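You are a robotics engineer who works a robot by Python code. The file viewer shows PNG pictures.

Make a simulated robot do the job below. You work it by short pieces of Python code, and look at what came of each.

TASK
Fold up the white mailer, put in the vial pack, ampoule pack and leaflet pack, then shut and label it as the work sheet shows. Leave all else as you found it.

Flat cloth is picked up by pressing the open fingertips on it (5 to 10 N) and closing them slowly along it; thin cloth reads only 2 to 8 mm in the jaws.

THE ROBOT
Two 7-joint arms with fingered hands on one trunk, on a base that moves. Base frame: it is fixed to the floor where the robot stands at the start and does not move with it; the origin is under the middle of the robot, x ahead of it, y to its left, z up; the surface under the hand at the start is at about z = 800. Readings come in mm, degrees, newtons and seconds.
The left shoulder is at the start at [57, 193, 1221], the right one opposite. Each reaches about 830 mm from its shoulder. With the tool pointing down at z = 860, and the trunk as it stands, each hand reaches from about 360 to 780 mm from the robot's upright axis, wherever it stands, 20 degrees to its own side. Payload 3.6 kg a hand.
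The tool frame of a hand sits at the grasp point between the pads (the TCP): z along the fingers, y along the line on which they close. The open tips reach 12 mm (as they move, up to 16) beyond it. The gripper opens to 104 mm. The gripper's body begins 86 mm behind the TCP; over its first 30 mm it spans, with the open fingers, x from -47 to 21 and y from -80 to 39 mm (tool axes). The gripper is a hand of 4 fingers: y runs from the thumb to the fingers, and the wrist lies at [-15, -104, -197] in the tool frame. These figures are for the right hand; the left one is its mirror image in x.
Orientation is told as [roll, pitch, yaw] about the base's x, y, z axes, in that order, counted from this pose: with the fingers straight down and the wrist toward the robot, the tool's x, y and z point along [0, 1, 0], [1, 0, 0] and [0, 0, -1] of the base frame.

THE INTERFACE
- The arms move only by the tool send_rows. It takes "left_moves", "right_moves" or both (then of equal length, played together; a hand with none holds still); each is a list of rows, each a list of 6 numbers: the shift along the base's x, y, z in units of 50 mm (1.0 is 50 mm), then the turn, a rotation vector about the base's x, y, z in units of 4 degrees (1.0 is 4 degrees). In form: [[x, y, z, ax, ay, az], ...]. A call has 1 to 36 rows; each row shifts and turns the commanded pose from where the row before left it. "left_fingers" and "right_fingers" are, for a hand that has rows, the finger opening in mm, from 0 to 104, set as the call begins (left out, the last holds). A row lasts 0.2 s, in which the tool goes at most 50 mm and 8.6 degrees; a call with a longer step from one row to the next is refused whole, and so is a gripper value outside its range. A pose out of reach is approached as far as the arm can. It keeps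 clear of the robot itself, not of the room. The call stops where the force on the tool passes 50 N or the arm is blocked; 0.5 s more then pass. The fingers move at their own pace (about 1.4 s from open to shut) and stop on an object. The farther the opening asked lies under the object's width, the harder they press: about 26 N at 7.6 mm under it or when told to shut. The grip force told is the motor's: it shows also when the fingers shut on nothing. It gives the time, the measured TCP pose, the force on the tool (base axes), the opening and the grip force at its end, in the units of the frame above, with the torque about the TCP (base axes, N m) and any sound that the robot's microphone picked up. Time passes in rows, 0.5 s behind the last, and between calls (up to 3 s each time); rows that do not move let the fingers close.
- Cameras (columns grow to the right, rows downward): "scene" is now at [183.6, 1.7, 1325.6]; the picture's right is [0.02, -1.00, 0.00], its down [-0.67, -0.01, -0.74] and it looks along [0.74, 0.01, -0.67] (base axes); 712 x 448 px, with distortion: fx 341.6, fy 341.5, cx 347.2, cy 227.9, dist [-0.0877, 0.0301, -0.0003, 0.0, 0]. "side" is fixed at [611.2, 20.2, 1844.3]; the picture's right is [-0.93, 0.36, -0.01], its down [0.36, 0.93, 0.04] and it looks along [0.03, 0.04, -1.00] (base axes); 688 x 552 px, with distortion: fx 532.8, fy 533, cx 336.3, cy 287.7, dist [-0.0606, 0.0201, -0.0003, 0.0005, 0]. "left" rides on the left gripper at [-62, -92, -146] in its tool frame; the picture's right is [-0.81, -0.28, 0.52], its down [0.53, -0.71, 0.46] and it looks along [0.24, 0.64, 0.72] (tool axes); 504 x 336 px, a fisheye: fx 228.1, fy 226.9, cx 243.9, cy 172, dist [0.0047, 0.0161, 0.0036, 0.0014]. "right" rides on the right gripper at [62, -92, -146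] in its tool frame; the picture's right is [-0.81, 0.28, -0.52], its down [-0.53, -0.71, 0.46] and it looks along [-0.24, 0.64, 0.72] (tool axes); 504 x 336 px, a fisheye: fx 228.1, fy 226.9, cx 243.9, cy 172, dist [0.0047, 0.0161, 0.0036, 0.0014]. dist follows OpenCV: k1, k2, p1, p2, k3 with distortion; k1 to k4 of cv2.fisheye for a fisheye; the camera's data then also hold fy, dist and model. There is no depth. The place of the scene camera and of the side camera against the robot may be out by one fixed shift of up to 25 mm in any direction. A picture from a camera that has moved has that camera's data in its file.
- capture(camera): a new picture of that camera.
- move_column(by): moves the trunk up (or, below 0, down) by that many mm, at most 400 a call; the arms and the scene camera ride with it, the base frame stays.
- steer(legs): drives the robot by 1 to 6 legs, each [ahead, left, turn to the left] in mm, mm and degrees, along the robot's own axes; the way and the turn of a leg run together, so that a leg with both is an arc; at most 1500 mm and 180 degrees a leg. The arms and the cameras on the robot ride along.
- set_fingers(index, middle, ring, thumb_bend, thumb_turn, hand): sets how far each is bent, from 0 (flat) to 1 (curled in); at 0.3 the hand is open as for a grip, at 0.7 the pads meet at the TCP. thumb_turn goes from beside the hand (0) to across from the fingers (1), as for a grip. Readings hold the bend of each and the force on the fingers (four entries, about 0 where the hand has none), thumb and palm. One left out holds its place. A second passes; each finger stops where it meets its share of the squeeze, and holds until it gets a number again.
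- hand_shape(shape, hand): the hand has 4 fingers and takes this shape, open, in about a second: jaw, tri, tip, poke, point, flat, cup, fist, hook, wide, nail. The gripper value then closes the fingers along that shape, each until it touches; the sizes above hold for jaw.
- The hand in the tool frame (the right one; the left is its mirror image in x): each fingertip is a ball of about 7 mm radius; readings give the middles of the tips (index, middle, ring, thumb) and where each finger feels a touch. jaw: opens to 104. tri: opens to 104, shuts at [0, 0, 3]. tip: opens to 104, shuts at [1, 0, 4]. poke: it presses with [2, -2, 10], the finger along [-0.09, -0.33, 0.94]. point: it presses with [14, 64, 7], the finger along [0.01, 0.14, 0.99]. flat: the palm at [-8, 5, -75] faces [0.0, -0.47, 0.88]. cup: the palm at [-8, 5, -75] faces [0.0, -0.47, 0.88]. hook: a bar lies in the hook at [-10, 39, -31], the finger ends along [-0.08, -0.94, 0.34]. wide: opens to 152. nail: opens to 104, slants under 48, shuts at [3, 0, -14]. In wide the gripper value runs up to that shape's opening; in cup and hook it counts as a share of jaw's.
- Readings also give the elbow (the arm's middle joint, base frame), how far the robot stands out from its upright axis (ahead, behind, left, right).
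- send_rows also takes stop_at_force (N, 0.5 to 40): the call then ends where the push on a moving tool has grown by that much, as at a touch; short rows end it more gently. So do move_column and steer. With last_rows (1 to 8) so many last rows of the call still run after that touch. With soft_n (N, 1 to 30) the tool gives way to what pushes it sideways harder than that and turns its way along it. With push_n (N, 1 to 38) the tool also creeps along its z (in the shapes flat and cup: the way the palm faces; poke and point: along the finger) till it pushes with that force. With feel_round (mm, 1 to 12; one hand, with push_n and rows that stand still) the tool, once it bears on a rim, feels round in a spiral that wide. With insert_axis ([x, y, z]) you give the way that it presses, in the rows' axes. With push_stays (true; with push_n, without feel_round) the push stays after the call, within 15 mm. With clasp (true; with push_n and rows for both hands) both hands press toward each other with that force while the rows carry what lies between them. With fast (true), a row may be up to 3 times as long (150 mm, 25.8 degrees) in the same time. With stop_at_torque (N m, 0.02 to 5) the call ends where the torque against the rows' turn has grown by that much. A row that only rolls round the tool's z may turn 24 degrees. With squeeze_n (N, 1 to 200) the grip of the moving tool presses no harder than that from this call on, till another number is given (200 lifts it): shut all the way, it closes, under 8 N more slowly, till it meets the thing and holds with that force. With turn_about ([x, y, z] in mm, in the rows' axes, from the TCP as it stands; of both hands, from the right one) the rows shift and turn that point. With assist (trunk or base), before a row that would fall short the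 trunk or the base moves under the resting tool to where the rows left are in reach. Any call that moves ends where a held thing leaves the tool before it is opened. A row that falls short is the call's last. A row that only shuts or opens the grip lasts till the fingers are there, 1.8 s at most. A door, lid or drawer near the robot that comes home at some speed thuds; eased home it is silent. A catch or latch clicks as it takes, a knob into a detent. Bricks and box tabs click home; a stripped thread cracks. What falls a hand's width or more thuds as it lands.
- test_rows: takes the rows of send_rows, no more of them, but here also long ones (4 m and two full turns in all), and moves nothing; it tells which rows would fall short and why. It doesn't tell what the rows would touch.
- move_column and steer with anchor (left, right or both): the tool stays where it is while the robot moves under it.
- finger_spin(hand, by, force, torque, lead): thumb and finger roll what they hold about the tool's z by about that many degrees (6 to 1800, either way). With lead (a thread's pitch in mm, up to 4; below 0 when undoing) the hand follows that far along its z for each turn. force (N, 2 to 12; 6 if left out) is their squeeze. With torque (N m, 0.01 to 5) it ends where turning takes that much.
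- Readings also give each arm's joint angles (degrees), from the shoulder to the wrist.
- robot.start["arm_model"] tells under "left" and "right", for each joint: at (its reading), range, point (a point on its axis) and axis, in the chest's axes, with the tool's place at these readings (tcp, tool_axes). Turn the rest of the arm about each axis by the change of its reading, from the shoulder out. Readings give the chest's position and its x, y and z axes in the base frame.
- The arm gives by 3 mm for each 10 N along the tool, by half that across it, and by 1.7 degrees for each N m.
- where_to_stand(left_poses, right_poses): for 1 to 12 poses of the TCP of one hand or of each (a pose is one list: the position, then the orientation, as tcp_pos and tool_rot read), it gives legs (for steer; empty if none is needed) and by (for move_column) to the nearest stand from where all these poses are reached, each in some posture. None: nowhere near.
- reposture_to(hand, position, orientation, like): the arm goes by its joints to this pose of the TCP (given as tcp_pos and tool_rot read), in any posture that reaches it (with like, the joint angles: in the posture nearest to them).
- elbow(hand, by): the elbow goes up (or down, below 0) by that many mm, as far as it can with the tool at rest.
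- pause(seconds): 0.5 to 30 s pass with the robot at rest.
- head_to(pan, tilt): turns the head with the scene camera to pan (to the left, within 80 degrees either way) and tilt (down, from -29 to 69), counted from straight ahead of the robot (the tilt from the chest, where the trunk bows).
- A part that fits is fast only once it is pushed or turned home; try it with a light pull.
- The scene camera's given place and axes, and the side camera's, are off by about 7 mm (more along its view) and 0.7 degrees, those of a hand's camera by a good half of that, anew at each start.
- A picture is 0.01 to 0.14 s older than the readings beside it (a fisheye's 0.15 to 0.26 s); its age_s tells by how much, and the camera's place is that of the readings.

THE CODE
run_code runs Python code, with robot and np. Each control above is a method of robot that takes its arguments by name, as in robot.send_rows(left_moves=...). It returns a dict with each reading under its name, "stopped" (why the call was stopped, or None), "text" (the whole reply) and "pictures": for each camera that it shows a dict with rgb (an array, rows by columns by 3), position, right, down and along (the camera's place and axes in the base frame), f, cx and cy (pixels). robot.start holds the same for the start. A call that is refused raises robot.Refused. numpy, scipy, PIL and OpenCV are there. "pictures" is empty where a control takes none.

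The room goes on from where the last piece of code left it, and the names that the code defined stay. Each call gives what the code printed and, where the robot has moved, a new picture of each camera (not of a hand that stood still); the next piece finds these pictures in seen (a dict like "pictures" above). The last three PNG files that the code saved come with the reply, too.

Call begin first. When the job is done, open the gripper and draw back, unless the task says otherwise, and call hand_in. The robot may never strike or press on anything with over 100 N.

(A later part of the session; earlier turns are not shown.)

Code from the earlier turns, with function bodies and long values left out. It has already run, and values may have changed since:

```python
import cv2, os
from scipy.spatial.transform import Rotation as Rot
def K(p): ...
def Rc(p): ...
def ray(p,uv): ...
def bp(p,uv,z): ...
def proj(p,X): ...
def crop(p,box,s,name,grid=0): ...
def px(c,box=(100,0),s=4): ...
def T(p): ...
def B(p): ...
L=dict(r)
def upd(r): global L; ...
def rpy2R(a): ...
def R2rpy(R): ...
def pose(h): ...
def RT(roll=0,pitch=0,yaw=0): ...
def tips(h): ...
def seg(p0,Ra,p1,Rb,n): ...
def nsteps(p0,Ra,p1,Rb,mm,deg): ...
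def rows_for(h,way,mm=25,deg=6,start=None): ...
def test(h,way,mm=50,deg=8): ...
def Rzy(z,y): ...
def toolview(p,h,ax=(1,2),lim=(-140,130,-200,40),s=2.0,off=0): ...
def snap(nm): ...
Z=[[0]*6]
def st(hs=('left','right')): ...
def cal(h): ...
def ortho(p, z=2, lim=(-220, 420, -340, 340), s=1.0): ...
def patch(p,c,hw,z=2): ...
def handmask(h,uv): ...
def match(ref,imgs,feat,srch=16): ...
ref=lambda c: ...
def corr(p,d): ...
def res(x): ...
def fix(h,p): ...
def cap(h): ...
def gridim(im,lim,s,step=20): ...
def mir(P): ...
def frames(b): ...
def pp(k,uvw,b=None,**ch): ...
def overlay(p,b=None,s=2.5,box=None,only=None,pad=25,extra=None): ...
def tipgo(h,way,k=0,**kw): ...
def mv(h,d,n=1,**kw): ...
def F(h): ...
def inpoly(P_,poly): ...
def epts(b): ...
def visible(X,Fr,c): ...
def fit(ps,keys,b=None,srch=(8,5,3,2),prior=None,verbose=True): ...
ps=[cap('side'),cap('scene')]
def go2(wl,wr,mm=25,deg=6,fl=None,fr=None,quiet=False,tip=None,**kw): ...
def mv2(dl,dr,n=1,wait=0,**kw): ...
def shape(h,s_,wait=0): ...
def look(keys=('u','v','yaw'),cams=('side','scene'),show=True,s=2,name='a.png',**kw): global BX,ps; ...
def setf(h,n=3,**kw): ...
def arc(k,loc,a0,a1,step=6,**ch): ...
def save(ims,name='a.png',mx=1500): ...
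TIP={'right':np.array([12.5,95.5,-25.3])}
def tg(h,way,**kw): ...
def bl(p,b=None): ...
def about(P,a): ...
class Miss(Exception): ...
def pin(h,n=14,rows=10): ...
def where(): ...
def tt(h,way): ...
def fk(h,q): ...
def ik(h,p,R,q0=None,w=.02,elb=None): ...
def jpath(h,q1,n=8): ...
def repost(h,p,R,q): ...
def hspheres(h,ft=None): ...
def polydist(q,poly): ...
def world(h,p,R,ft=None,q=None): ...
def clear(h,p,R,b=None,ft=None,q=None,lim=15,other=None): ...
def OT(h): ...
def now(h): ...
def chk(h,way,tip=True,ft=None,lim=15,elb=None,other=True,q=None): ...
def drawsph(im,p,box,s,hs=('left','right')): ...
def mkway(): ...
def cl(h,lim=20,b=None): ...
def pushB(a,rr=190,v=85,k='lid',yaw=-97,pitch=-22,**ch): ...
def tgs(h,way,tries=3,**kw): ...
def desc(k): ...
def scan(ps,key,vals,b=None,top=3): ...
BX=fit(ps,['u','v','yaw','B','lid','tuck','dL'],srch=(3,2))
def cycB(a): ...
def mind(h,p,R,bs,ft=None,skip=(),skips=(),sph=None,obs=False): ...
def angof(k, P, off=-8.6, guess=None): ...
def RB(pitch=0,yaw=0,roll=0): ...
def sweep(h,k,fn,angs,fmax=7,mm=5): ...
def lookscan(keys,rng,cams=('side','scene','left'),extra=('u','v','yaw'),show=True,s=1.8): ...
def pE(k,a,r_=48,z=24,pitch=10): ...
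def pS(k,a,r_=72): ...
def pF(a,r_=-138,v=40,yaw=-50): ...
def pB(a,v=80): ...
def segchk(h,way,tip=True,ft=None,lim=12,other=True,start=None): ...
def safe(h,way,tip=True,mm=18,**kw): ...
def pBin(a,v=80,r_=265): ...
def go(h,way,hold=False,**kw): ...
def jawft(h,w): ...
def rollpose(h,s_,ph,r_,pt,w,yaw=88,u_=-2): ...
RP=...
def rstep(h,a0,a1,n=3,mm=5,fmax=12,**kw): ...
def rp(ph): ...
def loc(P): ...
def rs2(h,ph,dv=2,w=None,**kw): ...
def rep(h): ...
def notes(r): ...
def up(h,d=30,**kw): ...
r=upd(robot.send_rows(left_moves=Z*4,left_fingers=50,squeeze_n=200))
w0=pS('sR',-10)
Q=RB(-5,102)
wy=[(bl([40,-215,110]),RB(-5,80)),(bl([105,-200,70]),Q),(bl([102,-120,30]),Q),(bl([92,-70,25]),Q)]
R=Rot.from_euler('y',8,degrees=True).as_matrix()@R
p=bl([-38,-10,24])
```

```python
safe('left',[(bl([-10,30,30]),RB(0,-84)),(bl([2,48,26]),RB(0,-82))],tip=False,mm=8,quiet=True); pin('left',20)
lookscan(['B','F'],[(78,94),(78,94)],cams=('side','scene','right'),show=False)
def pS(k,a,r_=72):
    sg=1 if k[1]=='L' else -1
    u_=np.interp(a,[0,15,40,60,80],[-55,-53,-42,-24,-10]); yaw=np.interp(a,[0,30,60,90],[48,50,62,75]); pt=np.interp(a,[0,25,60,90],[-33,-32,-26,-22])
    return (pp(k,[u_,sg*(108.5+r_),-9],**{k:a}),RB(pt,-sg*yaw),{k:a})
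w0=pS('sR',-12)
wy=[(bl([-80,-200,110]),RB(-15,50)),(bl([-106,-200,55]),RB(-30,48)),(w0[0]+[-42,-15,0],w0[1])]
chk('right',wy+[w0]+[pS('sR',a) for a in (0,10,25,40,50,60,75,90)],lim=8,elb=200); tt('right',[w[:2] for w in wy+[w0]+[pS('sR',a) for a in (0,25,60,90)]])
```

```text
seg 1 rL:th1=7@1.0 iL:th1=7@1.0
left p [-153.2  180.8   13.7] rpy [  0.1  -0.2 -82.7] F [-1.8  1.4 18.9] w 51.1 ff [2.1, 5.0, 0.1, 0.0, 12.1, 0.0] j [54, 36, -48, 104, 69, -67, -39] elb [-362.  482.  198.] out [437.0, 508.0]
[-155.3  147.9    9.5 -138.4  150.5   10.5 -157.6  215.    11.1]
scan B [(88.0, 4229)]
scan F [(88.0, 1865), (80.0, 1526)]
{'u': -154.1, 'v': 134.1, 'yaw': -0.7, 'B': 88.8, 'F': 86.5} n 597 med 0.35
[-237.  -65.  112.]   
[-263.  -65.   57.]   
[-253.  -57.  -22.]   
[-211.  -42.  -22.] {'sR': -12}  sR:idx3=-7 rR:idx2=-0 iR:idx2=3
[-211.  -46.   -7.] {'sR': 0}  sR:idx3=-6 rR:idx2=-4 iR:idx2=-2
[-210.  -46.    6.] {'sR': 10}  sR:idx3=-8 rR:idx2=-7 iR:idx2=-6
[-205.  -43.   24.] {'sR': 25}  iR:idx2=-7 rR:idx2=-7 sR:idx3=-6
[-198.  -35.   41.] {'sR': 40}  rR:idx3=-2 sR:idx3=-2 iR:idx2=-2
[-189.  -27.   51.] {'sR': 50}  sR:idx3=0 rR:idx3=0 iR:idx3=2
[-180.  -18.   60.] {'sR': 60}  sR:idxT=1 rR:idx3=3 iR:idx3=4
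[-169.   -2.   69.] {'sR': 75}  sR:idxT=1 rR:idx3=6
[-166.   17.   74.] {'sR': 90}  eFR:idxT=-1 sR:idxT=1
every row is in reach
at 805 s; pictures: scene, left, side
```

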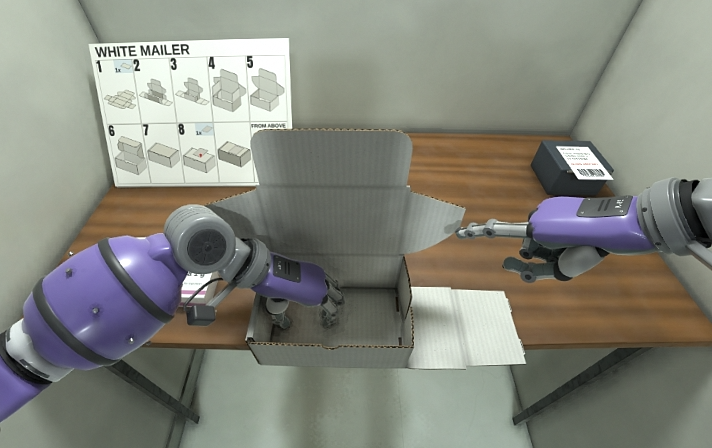

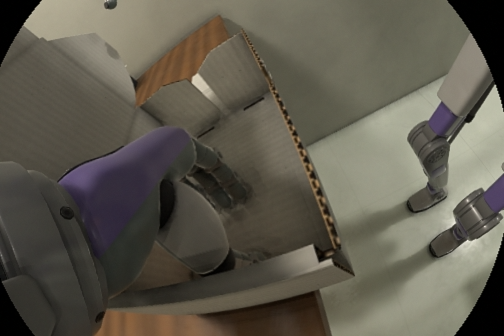

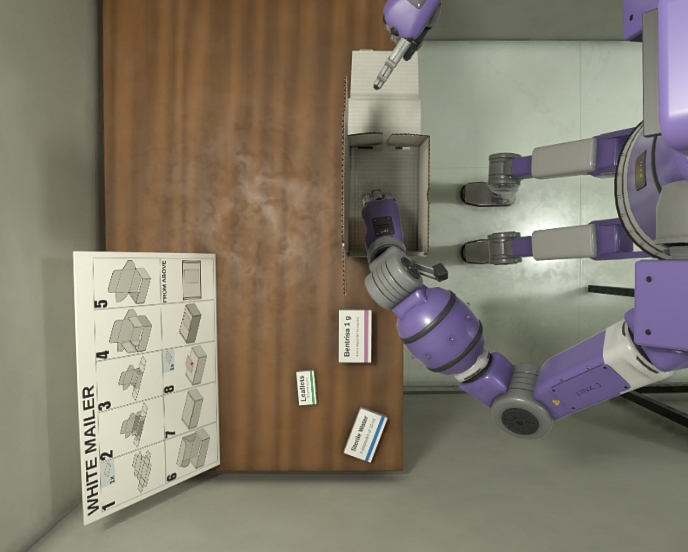

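```python
safe('right',wy,mm=14); tg('right',[w0[:2]],mm=6,quiet=True)
sweep('right','sR',pS,[(-4,4,12,20),(30,40),(50,60),(70,80),(88,)])
tgs('right',[pS('sR',a)[:2] for a in (75,60,46)],mm=8,quiet=True); upd(robot.pause(seconds=1))
BX.update(sR=54); lookscan(['sR','B','F'],[(40,70),(75,94),(75,94)],cams=('side','scene','left'),s=1.8)
for k in ('eFR','eBR'): scan(ps,k,np.arange(75,100,1.))
```

```text
right p [-290.5 -113.7  -93.8] rpy [  0.1 -33.1  47.1] F [0.3 0.2 1.2] w 50.4 ff [0.0, 0.0, 0.0, 0.0, 0.0, 0.0] j [-7, 13, 23, 92, 102, -65, -105] elb [-645. -158.  145.] out [438.0, 442.0]
20 (18.8, array([ -51., -180.])) F [-0.2 -1.1 -0.9] 1.5 pin [-0.8  0.5 18.9] out [437.0, 438.0]
40 (45.4, array([ -42., -181.])) F [ 0.  -0.6 -0.6] 1.6 pin [-2.3  1.3 19.8] out [438.0, 449.0]
60 (53.9, array([ -32., -172.])) F [ 0.6 -0.8  0.5] 1.5 pin [-1.7  1.4 19.9] out [438.0, 455.0]
80 (79.5, array([  -6., -186.])) F [ 0.7 -1.7  1.2] 1.0 pin [-0.6  1.  20.5] out [437.0, 451.0]
88 (89.1, array([  -5., -188.])) F [ 0.6 -1.  -0.7] 1.2 pin [-0.8 -0.4 20.4] out [437.0, 448.0]
scan sR [(51.0, 1665), (41.0, 1107), (69.0, 976)]
scan B [(89.0, 3693), (75.0, 2196)]
scan F [(88.0, 1832), (82.0, 1352), (75.0, 1246)]
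{'u': -153.4, 'v': 134.9, 'yaw': -0.6, 'sR': 51.3, 'B': 89.2, 'F': 86.6} n 512 med 0.35
scan eFR [(86.0, 534), (89.0, 530), (95.0, 449)]
scan eBR [(85.0, 538), (99.0, 397)]
at 826 s; pictures: scene, right, side, a.png
```

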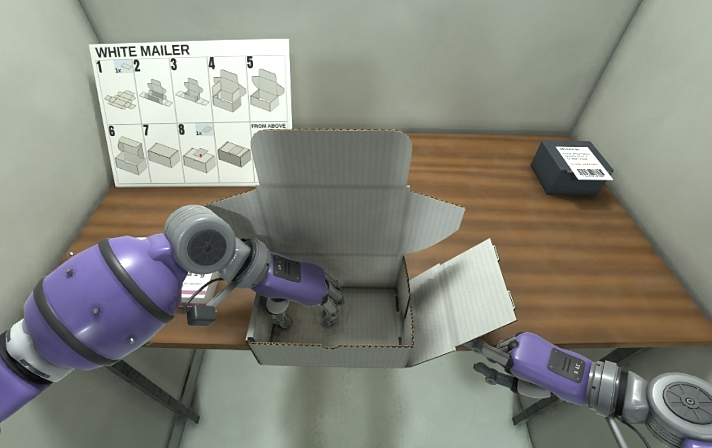

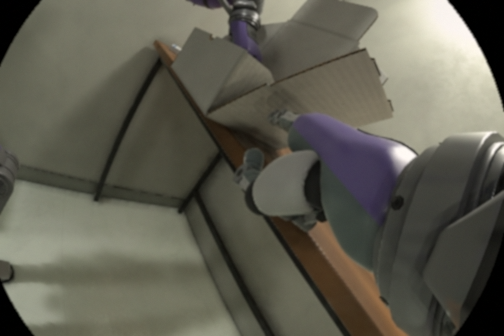

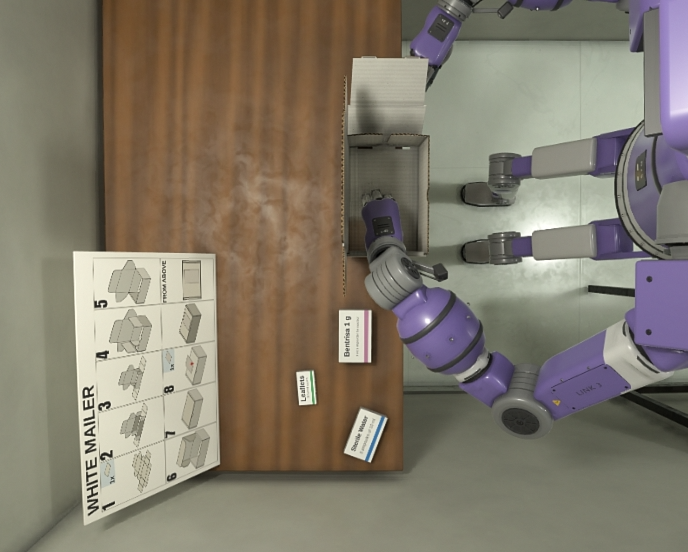

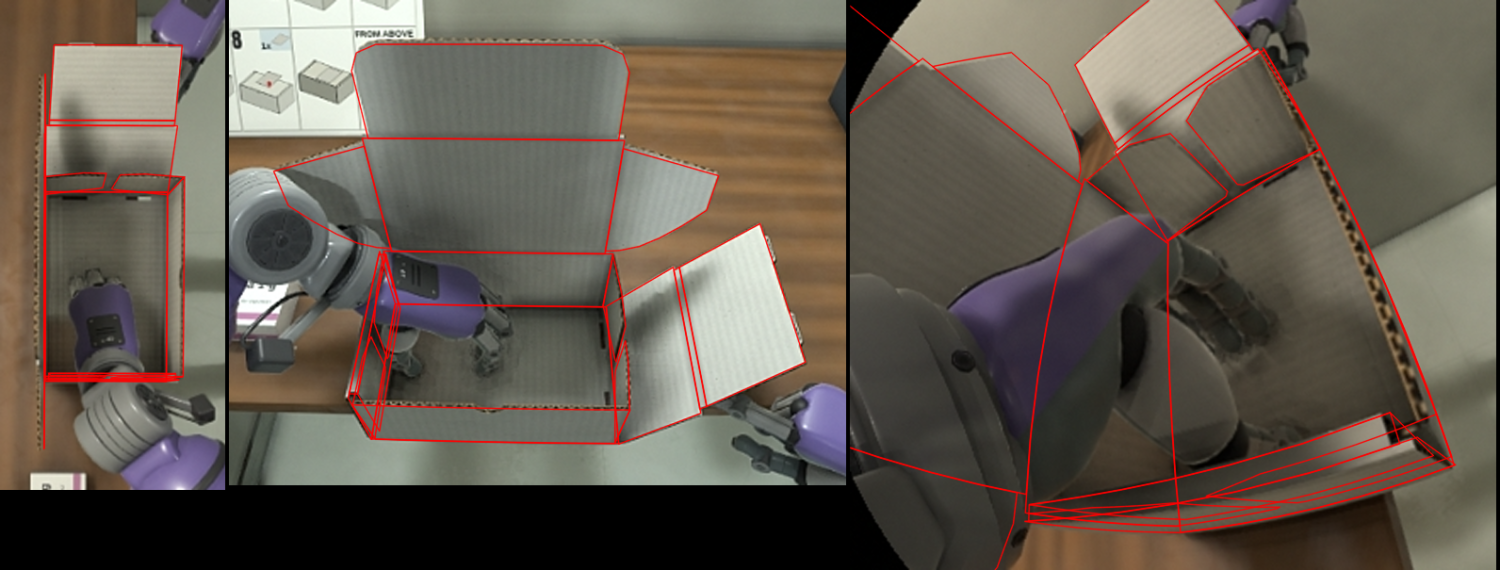

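```python
BX.update(B=88.3,eFR=87,eBR=86)
safe('right',[(bl([-70,-215,55]),RB(-25,55)),(bl([-40,-255,90]),RB(-25,65)),(bl([-5,-262,170]),RB(-25,75))],mm=14)
shape('right','jaw',1)
RP[0]=(43,0,78,-44,104); RP[1]=(52,0,72,-46,104)
o=now('left'); q=np.array(L['right_joint angles'])
for a in RP:
    p,R,ch,ft,w=rollpose('right',*a); q,e=ik('right',p,R,q,elb=230)
    print(a[:2],loc(p).round(),'IKERR' if e>1 else '',clear('right',p,R,{**BX,**ch},ft,q,60,o) if a[0]<60 else clear('right',p,R,{**BX,**ch},ft,q,10,o))
p,R,*_=rollpose('right',*RP[0]); wy=[(p+[0,-12,75],R),(p+[0,-8,25],R),(p,R)]
segchk('right',wy,tip=False); test('right',wy+[rollpose('right',*a)[:2] for a in RP[1:]])
```

```text
right p [-168.8 -202.5  110.6] rpy [ -0.2 -25.2  74.4] F [-0.4 -0.1  0.3] w 50.3 ff [0.1, 0.0, 0.0, 0.0, 0.1, 0.0] j [24, 48, 14, 89, 109, -90, -79] elb [-481. -309.  215.] out [437.0, 574.0]
(43, 0) [ -15. -289.   70.]  iR:mid3=-0 table:thT=22
(52, 0) [ -15. -266.   83.]  iR:mid3=-0 table:thT=34
(70, 12) [ -15. -203.  119.]  iR:idxT=-0
(88, 26) [ -15. -137.  122.]  iR:idxT=-0
(90, 50) [ -15. -114.  110.]  iR:midT=0
(90, 70) [ -15. -108.  100.]  iR:midT=0
(90, 90) [ -15. -107.   90.]  iR:midT=-0
(90, 110) [-15. -98.  82.]  iR:midT=0
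(90, 130) [-14. -91.  70.]  iR:midT=-0 sR:th3=7 eFR:th3=7 rR:th3=8
(90, 150) [-14. -93.  55.]  sR:thT=-1 eFR:thT=-0 iR:midT=-0 rR:th2=4
(90, 165) [-14. -98.  47.]  sR:thT=-2 eFR:thT=-1 iR:midT=-0 rR:th2=9
(90, 180) [ -13. -105.   42.]  sR:thT=-1 eFR:thT=-0 iR:ringT=-0 eBR:ringT=7
every row is in reach
right fingertips at the last pose, as now bent (base frame): [[448.0, -106.0, 841.0], [464.0, -113.0, 840.0], [478.0, -119.0, 843.0], [406.0, -216.0, 843.0]]
at 832 s; pictures: scene, right, side
```

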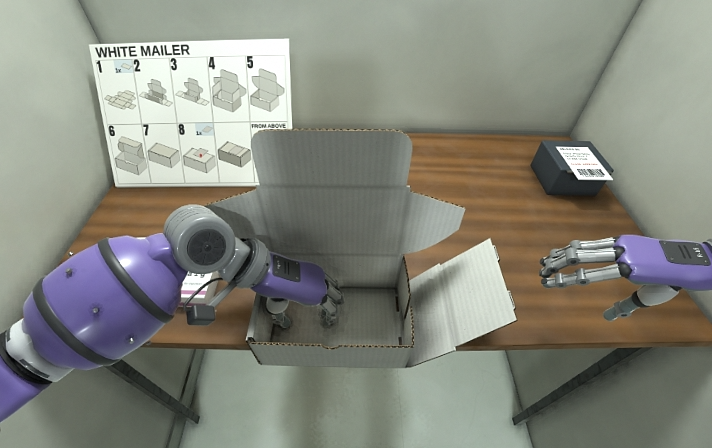

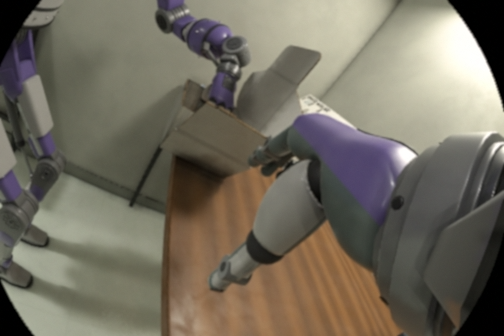

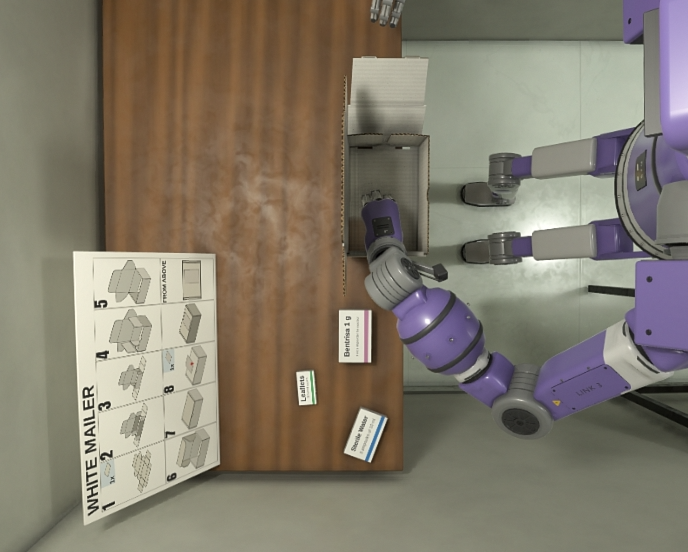

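```python
def swp(): print([clear('left',*pose('left'),{**BX,'sR':91,'rR':a/2,'iR':a/2},lim=14).split(' base')[0] for a in (80,90,100,115,130)])
up('left',16); go('left',[(None,None)]*3,f=44,quiet=True); go('left',[(bl([2,54,22]),RB(0,-82))],mm=5,quiet=True); pin('left',20)
for a in (90,105,120): print(clear('left',*pose('left'),{**BX,'sR':91,'rR':a/2,'iR':a/2},lim=16))
look(('u','v','yaw'),cams=('side','scene','left'),show=False,srch=(3,2))
p,R,*_=rollpose('right',*RP[0]); wy=[(p+[0,-12,75],R),(p+[0,-8,25],R),(p,R)]
go('right',wy,mm=12)
for i in range(6): rstep('right',RP[i],RP[i+1])
BX.update(sR=90,rR=45,iR=45); look(('u','v','yaw','sR','rR','iR'),cams=('side','scene','left'),prior=5,srch=(5,3,2))
```

```text
left p [-151.3  188.8   16. ] rpy [ -0.   -0.3 -82.6] F [-3.3  1.4 19.9] w 45.4 ff [4.6, 0.1, 0.0, 0.0, 15.0, 0.1] j [54, 37, -48, 103, 70, -67, -41] elb [-367.  486.  198.] out [442.0, 574.0]
[-152.8  156.5   12.4 -137.   161.7   12.2 -154.8  219.6   12.9]
iL:th1=2 base:midT=2 rL:th1=4 table:midT=5 eFL:th1=6 eBL:th1=7 sL:th1=8
iL:th1=2 base:midT=2 rL:th1=4 table:midT=5 eFL:th1=6 eBL:th1=7 sL:th1=8
iL:th1=2 base:midT=2 rL:th1=4 table:midT=5 eFL:th1=6 eBL:th1=7 sL:th1=8
{'u': -153.6, 'v': 139.1, 'yaw': -1.6} n 449 med 0.47
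right p [-174.5 -150.2   71.2] rpy [  0.1 -44.1  86.3] F [ 0.3 -0.2  1.1] w 98.0 ff [0.0, 0.0, 0.0, 0.1, 0.0, 0.1] j [33, 38, 6, 70, 116, -102, -95] elb [-443. -267.  178.] out [442.0, 539.0]
(52, 0) F [1.4 0.  0. ] ff [0.0, 0.0, 0.0, 0.1, 0.1, 0.0] w 98.0 pin [-0.8  1.2 19.5]
(70, 12) F [-0.4 -0.1  0.7] ff [0.2, 0.1, 0.0, 0.0, 0.1, 0.1] w 98.0 pin [-0.4  1.  19.6]
(88, 26) F [ 0.9 -0.9 -0.1] ff [0.0, 0.9, 0.0, 0.1, 0.0, 0.0] w 97.1 pin [-1.3  1.1 20.1]
(90, 50) F [ 0.6 -0.4  2.7] ff [0.0, 1.8, 0.1, 0.0, 0.0, 0.0] w 97.3 pin [-0.7  1.1 19.6]
(90, 70) F [-0.6 -0.1  2.1] ff [0.1, 1.5, 0.1, 0.0, 0.0, 0.0] w 96.7 pin [-0.3  1.6 18.9]
(90, 90) F [-0.4  0.3  2.7] ff [0.1, 1.6, 0.0, 0.0, 0.0, 0.0] w 97.2 pin [ 0.9  1.1 19.2]
{'u': -153.2, 'v': 141.8, 'yaw': -1.6, 'sR': 89.3, 'rR': 44.8, 'iR': 44.2} n 319 med 0.51
at 856 s; pictures: scene, right, left, side, a.png
```

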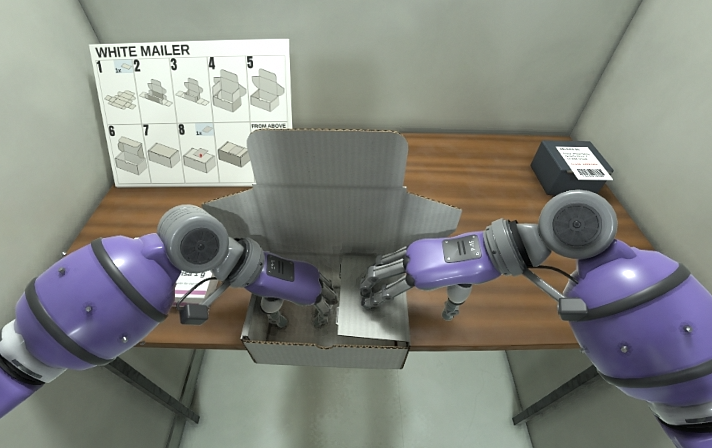

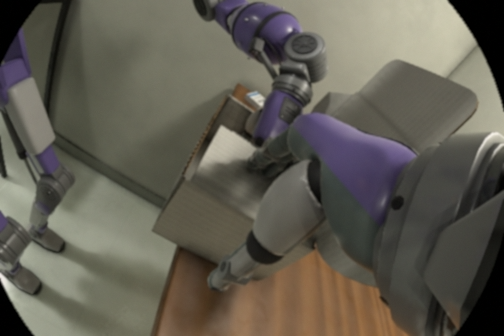

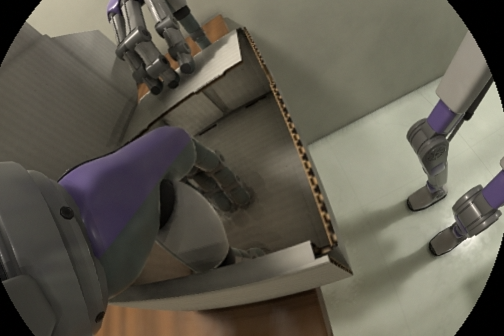

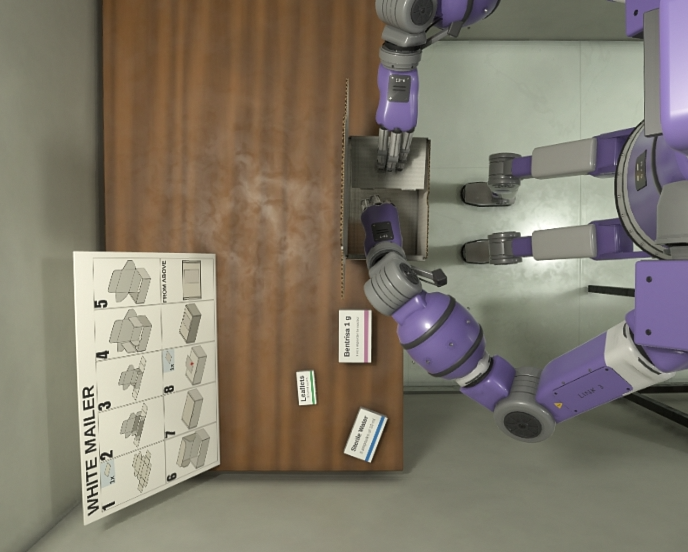

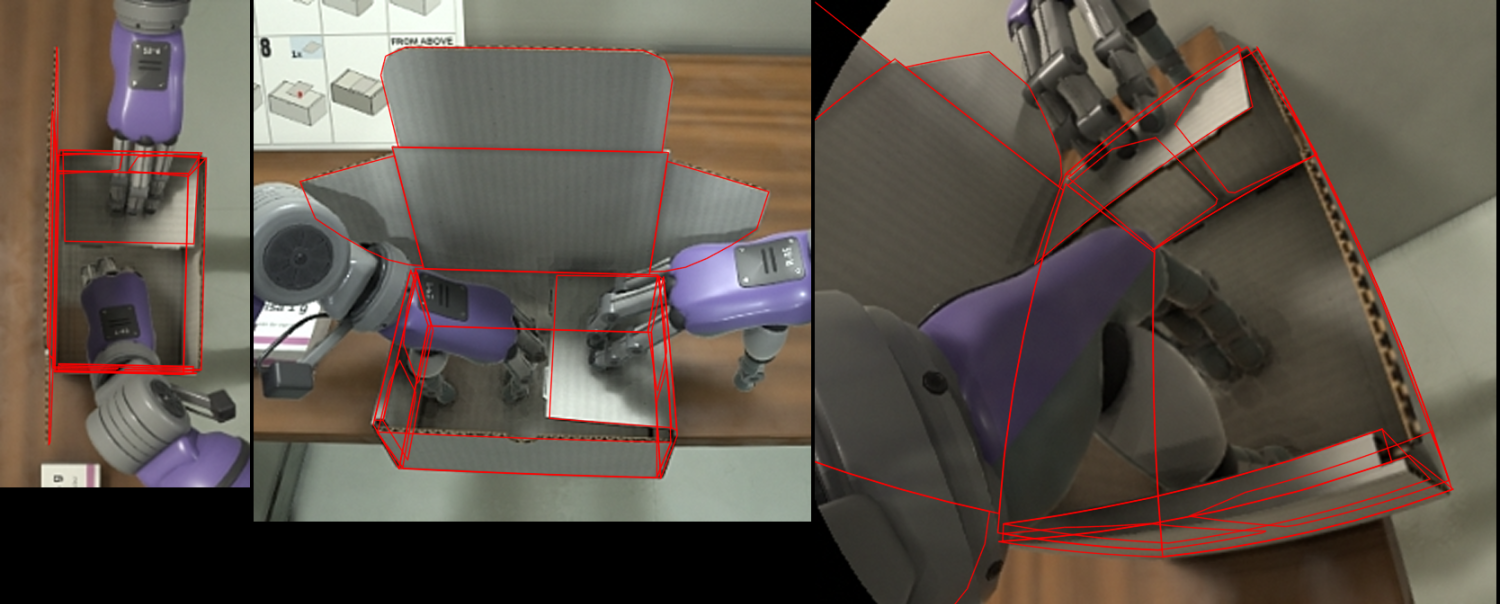

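```python
for ph in (98,106,114,122,130,140,150,158):
    r=rs2('right',ph,dv=2.5 if ph>115 else 1)
    if np.linalg.norm(F('right'))>14: raise Miss('force')
R=RB(3,88)
go('right',[(bl([-9,-100,42]),R)]+[(None,None)]*2,f=33,mm=3,quiet=True); rep('right')
go('right',[(bl([-9,-99,21]),R)],mm=3,quiet=True); rep('right')
for w in (24,16,6):
    r=go('right',[(bl([-9,-(118.5-7-max(w,10)/2-1),21]),R)]+[(None,None)]*4,f=w,mm=2,quiet=True); rep('right')
```

```text
98 F [ 0.  -0.9  1.1] ff [0.0, 1.1, 0.0, 0.0, 0.0, 0.0] w 91.7 grip 0.0 pin [-1.   1.8 19.4] 
    tips [ -19.  -45.   96.   -2.  -49.   93.  -17. -157.   73.] []
106 F [-0.6 -1.   1.2] ff [0.1, 1.0, 0.1, 0.0, 0.1, 0.1] w 86.4 grip 0.0 pin [ 0.   1.3 19.2] 
    tips [ -18.  -52.   88.   -0.  -53.   88.  -14. -152.   76.] []
114 F [ 0.4 -0.7  0.7] ff [0.0, 1.0, 0.0, 0.0, 0.1, 0.1] w 76.0 grip 0.1 pin [ 0.1  0.7 18.4] 
    tips [ -19.  -50.   77.   -3.  -52.   78.  -16. -143.   72.] []
122 F [-0.3 -0.   1.3] ff [0.0, 1.2, 0.1, 0.1, 0.0, 0.0] w 64.0 grip 0.1 pin [ 0.1  0.5 19.6] 
    tips [ -19.  -55.   72.   -3.  -56.   71.  -15. -134.   70.] []
130 F [-0.   2.2  1.4] ff [0.3, 1.5, 0.0, 0.1, 0.0, 0.1] w 51.5 grip 0.1 pin [-0.7  1.5 18.8] 
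    tips [ -19.  -61.   66.   -3.  -60.   66.  -16. -128.   66.] []
140 F [-1.8  1.3  1.1] ff [0.3, 1.9, 0.1, 0.0, 0.0, 0.0] w 43.1 grip 0.1 pin [-0.8  1.2 19.1] 
    tips [ -19.  -65.   59.   -3.  -65.   58.  -16. -124.   60.] []
150 F [ 0.1 -1.4  1.9] ff [1.9, 0.6, 0.1, 0.1, 5.3, 0.0] w 31.0 grip 4.3 pin [-1.8  1.8 19.1] 
    tips [ -19.  -75.   53.   -2.  -75.   51.  -14. -116.   54.] []
158 F [ 0.2 -0.7  2.5] ff [1.5, 0.2, 0.1, 0.0, 2.0, 0.1] w 26.4 grip 3.4 pin [-0.1 -0.5 19.4] 
    tips [ -18.  -78.   47.   -1.  -78.   48.  -13. -117.   48.] []
F [-0.2  1.1  0.8] ff [1.5, 0.2, 0.1, 0.1, 0.1, 0.0] w 32.5 grip 0.1 pin [-0.8  1.3 18.7] tips [ -16.  -77.   36.    2.  -77.   36.  -11. -122.   40.]
F [0.6 4.6 5.4] ff [3.2, 1.4, 0.5, 0.0, 0.0, 0.1] w 32.8 grip 0.1 pin [-0.9  0.5 18.8] tips [ -12.  -75.   17.    4.  -75.   16.   -9. -120.   20.]
F [ 0.9 -1.9  3.8] ff [2.2, 0.7, 0.6, 0.0, 4.3, 0.0] w 24.8 grip 4.5 pin [-1.2  0.6 19.1] tips [ -14.  -82.   17.    3.  -81.   16.   -9. -116.   20.]
  >> heard: click, click
F [ 0.2 -2.6  2.8] ff [0.0, 0.1, 0.0, 0.0, 3.1, 0.1] w 16.9 grip 4.2 pin [ 0.2  2.  20. ] tips [ -16.  -90.   17.    2.  -89.   16.  -10. -114.   18.]
  >> heard: click, click
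F [-0.2 -0.1 -0.6] ff [6.4, 2.9, 0.9, 0.1, 9.3, 0.0] w 8.8 grip 9.8 pin [-0.8  0.4 19.8] tips [ -15.  -94.   17.    0.  -93.   17.  -10. -114.   19.]
at 877 s; pictures: scene, right, side
```

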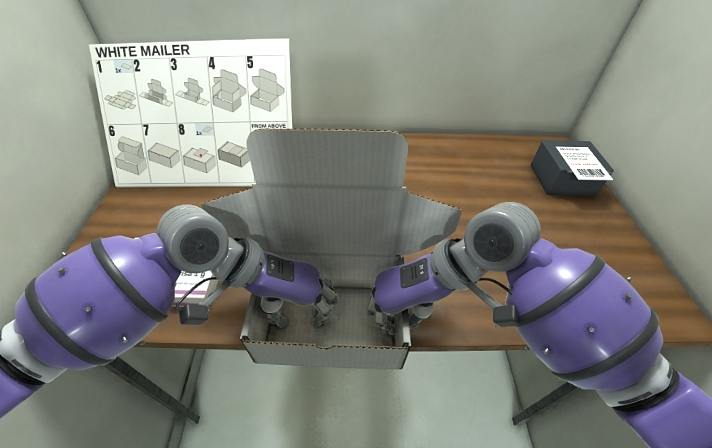

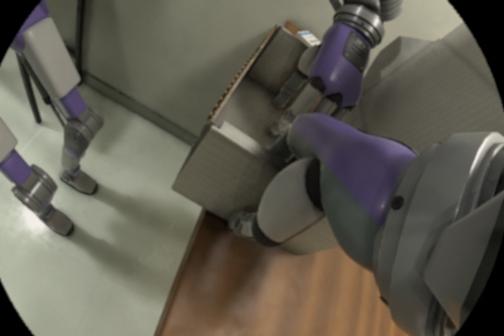

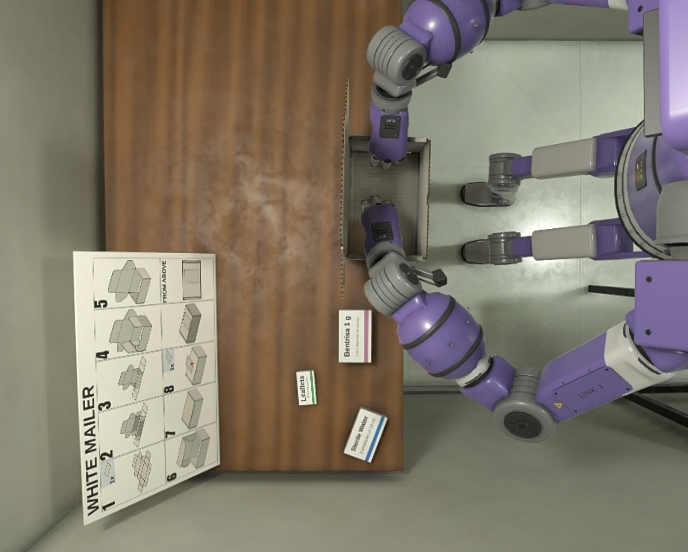

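```python
r=go('right',[(None,None)]*2+[(pose('right')[0]+[0,-4,3],None)]*2,f=45,mm=3,quiet=True); rep('right')
upd(robot.pause(seconds=1)); notes(L)
BX.update(sR=90,rR=90,iR=90,eFR=90,eBR=90)
pl=cap('left')
go('right',[(pose('right')[0]+[0,-3,95],None),(bl([-20,-210,150]),RB(0,70))],mm=10,quiet=True)
pl=cap('left'); save([cv2.resize(pl['rgb'][:190,140:340],None,fx=4,fy=4,interpolation=cv2.INTER_CUBIC)],'b.png')
up('left',16); go('left',[(bl([-4,40,30]),None),(bl([-8,40,130]),None),(bl([-20,210,150]),RB(0,-70))],mm=10,quiet=True)
look(('u','v','yaw'),cams=('side','scene','right','left'),show=False); lookscan(['B','F'],[(80,94),(80,94)],cams=('side','scene','right','left'),show=False)
save([overlay(p,s=2.5,only=['base']) for p in ps[:2]]); save([cv2.resize(p['rgb'],None,fx=1.5,fy=1.5,interpolation=cv2.INTER_CUBIC) for p in ps[2:]],'c.png')
```

```text
F [-0.7 -0.8  0.3] ff [0.0, 0.1, 0.1, 0.0, 0.0, 0.1] w 44.4 grip 0.0 pin [-1.1  1.7 19.1] tips [ -14.  -80.   19.    5.  -79.   19.   -9. -140.   23.]
{'u': -154.2, 'v': 142.6, 'yaw': -1.8} n 602 med 0.55
scan B [(88.0, 4825)]
scan F [(88.0, 2069), (82.0, 1820)]
{'u': -156.0, 'v': 143.0, 'yaw': -1.7, 'B': 87.2, 'F': 87.6} n 648 med 0.42
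at 892 s; pictures: scene, right, left, side, b.png, a.png, c.png
```

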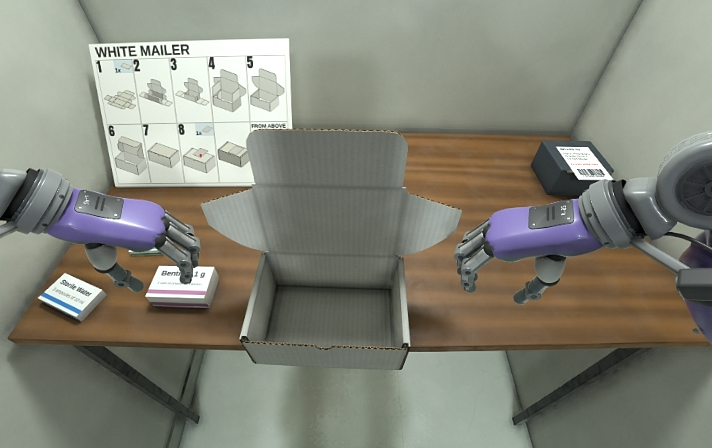

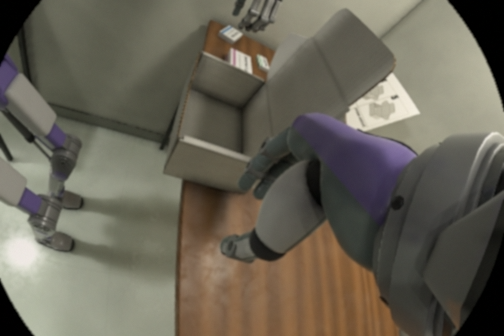

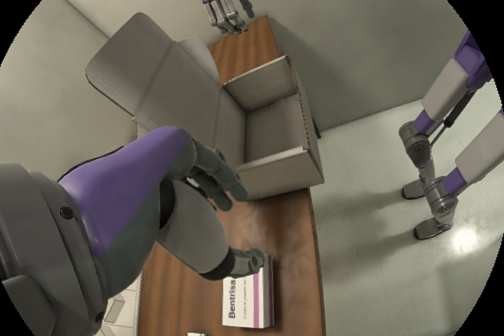

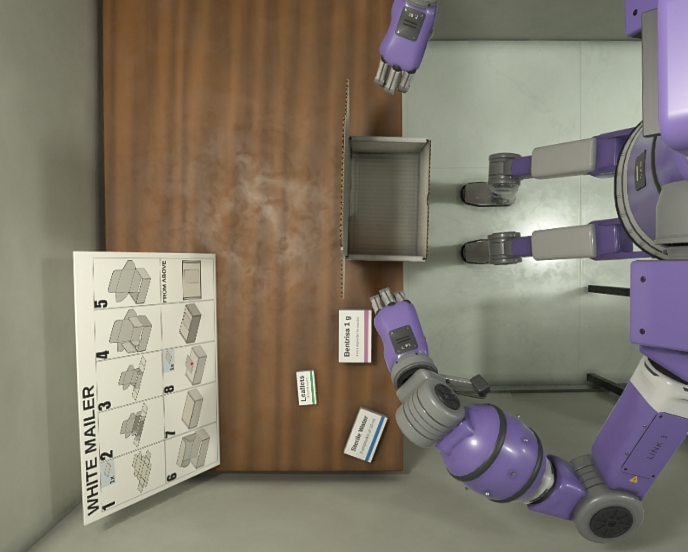

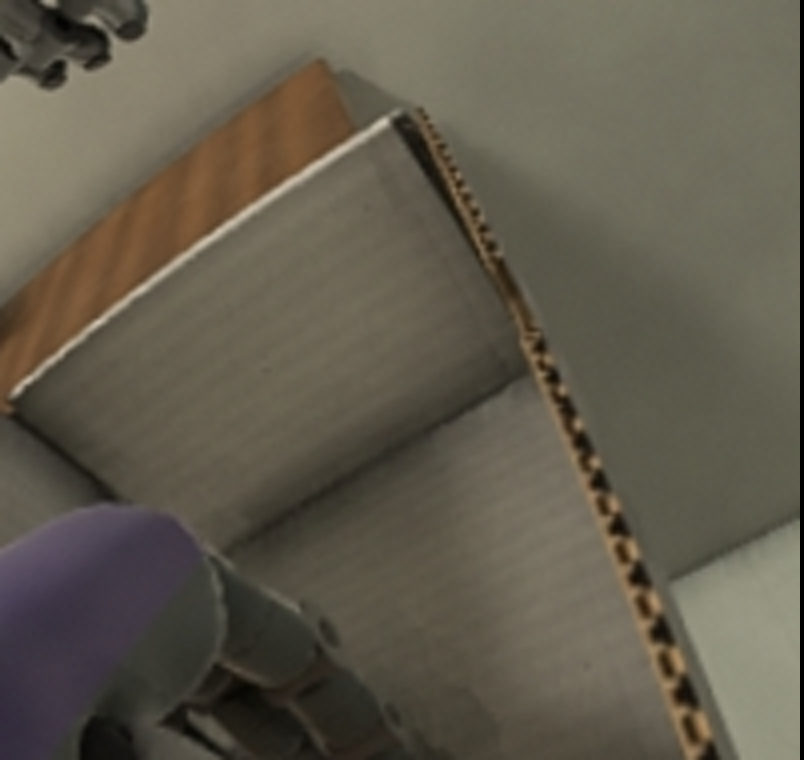

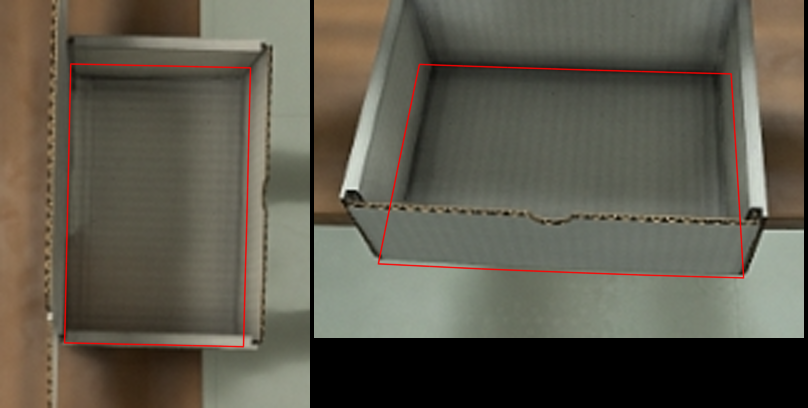

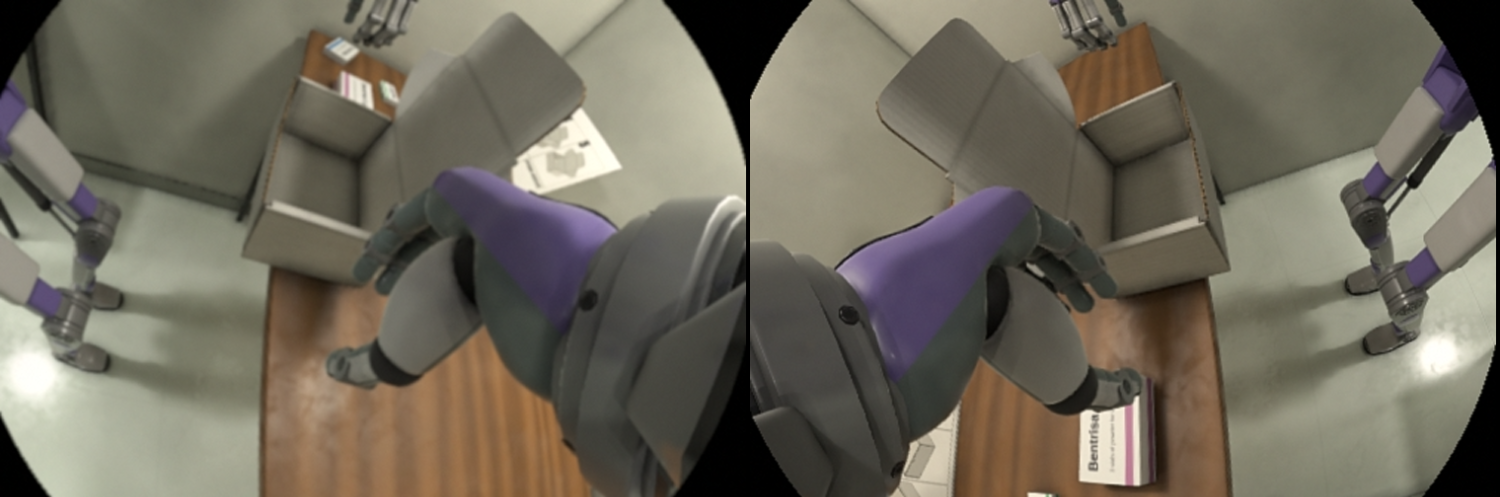

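```python
BX.update(B=88,F=87.5); look(('u','v','yaw'),cams=('side','scene','right','left'),show=False,srch=(3,2))
RL,RR=RB(0,-88),RB(0,88)
go2([(bl([-12,105,135]),RL),(bl([-12,105,58]),RL)],[(bl([-12,-105,135]),RR),(bl([-12,-105,58]),RR)],mm=12,quiet=True)
r=upd(robot.send_rows(left_moves=Z*7,right_moves=Z*7,left_fingers=0,right_fingers=0,squeeze_n=8)); notes(r); rep('left'); rep('right')
tgt={**BX,'u':-85,'v':115,'yaw':0}
r=go2([(pp('base',[-12,105,58],tgt),RT(yaw=-88))],[(pp('base',[-12,-105,58],tgt),RT(yaw=88))],mm=5)
r=upd(robot.send_rows(left_moves=Z*4,right_moves=Z*4,left_fingers=45,right_fingers=45,squeeze_n=200)); notes(r)
BX.update(tgt)
go2([(bl([-14,108,140]),None),(bl([-60,230,190]),RT(yaw=-30))],[(bl([-14,-108,140]),None),(bl([-60,-250,170]),RT(yaw=30))],mm=14,quiet=True)
look(('u','v','yaw'),show=True,srch=(5,3,2))
```

```text
{'u': -154.8, 'v': 142.9, 'yaw': -1.8} n 639 med 0.48
F [ 0.2 -1.2  0.5] ff [5.6, 2.0, 0.4, 0.0, 6.8, 0.0] w 4.7 grip 7.9 pin [-0.3  1.7 -0.2] tips [-18.  97.  52.  -1.  96.  52. -13. 118.  54.]
F [-0.3  1.7 -0.2] ff [4.3, 2.5, 1.2, 0.0, 6.4, 0.0] w 5.5 grip 8.1 pin [ 0.2 -1.2  0.5] tips [ -19.  -94.   56.   -1.  -94.   56.  -13. -115.   56.]
left p [-97.8 220.6  61.1] rpy [  0.5  -0.3 -88.5] F [ 0.5 -2.6  0.4] w 4.4 ff [6.4, 2.3, 0.3, 0.0, 6.3, 0.1] j [63, 35, -43, 93, 79, -77, -53] elb [-329.  478.  219.] out [435.0, 409.0]
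right p [-96.9  10.1  61.2] rpy [-0.3  0.  88.1] F [-1.1  2.6  2. ] w 5.3 ff [4.7, 3.5, 0.7, 0.0, 6.4, 0.0] j [55, 29, -29, 93, 72, -87, -56] elb [-342. -211.  194.] out [435.0, 409.0]
{'u': -81.7, 'v': 116.7, 'yaw': -0.7} n 391 med 0.43
at 910 s; pictures: scene, right, left, side, a.png
```

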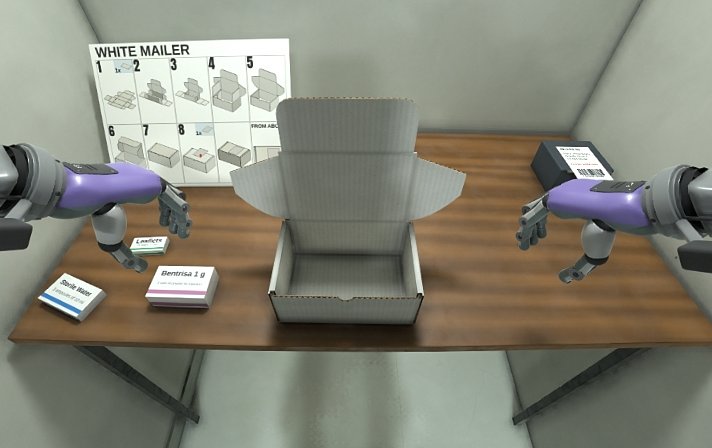

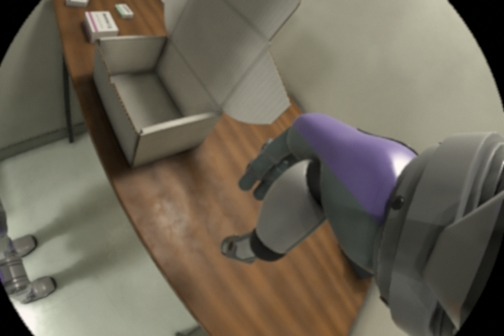

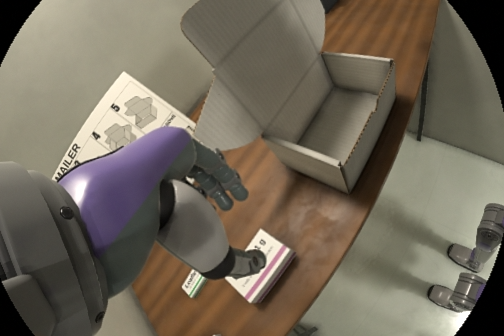

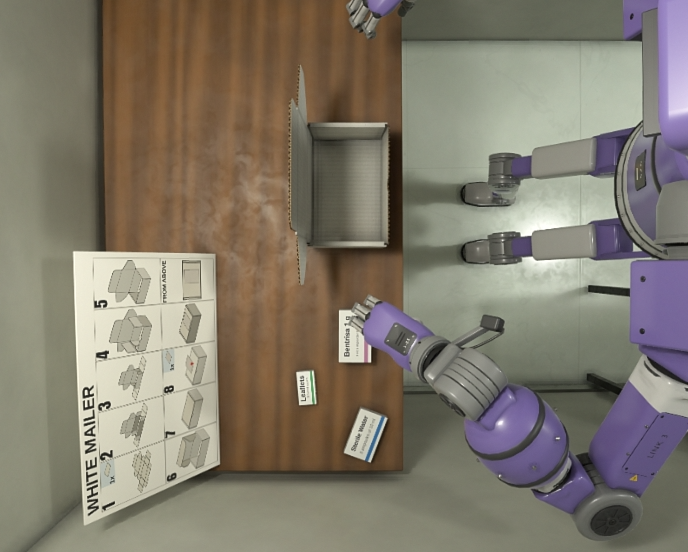

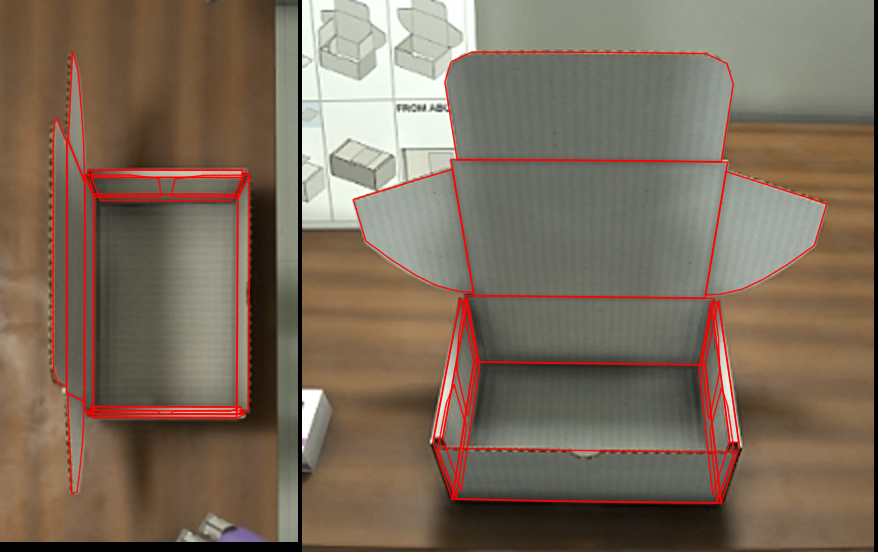

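```python
import inspect
st()
ims=[cap(c) for c in ['scene','side','left']]
from PIL import Image
for c,p in zip(['scene','side','left'],ims):
    im=Image.fromarray(p['rgb']); im=im.resize((im.width*2,im.height*2),Image.LANCZOS); im.save(f'now_{c}.png')
print(BX)
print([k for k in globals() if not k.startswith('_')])
```

```text
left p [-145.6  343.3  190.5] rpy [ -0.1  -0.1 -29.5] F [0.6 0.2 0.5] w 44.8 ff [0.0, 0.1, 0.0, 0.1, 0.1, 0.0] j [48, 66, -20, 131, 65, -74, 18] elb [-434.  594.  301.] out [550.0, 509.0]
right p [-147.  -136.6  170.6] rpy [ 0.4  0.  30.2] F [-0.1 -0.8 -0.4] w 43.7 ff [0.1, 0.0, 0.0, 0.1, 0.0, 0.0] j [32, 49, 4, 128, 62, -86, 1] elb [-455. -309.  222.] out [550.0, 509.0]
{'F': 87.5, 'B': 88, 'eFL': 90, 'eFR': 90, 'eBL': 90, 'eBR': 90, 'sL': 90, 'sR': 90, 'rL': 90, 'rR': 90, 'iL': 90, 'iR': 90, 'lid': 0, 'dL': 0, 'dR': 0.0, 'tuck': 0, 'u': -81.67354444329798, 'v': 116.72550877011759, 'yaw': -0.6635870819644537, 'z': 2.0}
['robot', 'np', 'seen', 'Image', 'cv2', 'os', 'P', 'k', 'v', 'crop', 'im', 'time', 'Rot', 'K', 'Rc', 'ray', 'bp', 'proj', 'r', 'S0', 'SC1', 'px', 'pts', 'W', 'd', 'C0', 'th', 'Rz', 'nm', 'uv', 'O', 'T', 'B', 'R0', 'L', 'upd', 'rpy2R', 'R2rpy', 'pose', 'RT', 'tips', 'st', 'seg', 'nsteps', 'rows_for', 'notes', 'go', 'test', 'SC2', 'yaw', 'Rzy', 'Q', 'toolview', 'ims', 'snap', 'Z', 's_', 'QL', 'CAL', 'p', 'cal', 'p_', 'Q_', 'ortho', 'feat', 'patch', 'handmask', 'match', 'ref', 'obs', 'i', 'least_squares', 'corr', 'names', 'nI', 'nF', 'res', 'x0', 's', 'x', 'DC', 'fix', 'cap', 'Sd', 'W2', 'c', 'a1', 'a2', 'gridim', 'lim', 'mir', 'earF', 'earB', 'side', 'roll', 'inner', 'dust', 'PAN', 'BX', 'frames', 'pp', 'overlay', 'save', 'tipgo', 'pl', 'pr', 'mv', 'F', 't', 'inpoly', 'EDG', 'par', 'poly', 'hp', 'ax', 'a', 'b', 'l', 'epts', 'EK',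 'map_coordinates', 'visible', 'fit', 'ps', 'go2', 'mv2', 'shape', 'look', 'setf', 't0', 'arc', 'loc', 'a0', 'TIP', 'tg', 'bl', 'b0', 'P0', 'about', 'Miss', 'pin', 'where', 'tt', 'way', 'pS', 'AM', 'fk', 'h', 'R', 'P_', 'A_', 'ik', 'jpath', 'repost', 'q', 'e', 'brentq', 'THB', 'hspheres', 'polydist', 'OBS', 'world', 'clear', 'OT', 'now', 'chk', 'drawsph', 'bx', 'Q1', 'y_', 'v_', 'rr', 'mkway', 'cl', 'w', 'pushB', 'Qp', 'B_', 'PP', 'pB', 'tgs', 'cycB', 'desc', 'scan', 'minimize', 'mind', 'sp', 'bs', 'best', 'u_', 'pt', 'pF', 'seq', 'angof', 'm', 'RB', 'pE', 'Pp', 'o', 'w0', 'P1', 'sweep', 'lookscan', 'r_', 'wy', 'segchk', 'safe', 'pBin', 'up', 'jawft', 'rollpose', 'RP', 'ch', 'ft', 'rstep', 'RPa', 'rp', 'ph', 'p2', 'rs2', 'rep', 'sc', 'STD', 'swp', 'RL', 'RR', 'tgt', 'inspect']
at 910 s; pictures: now_scene.png, now_side.png, now_left.png
```

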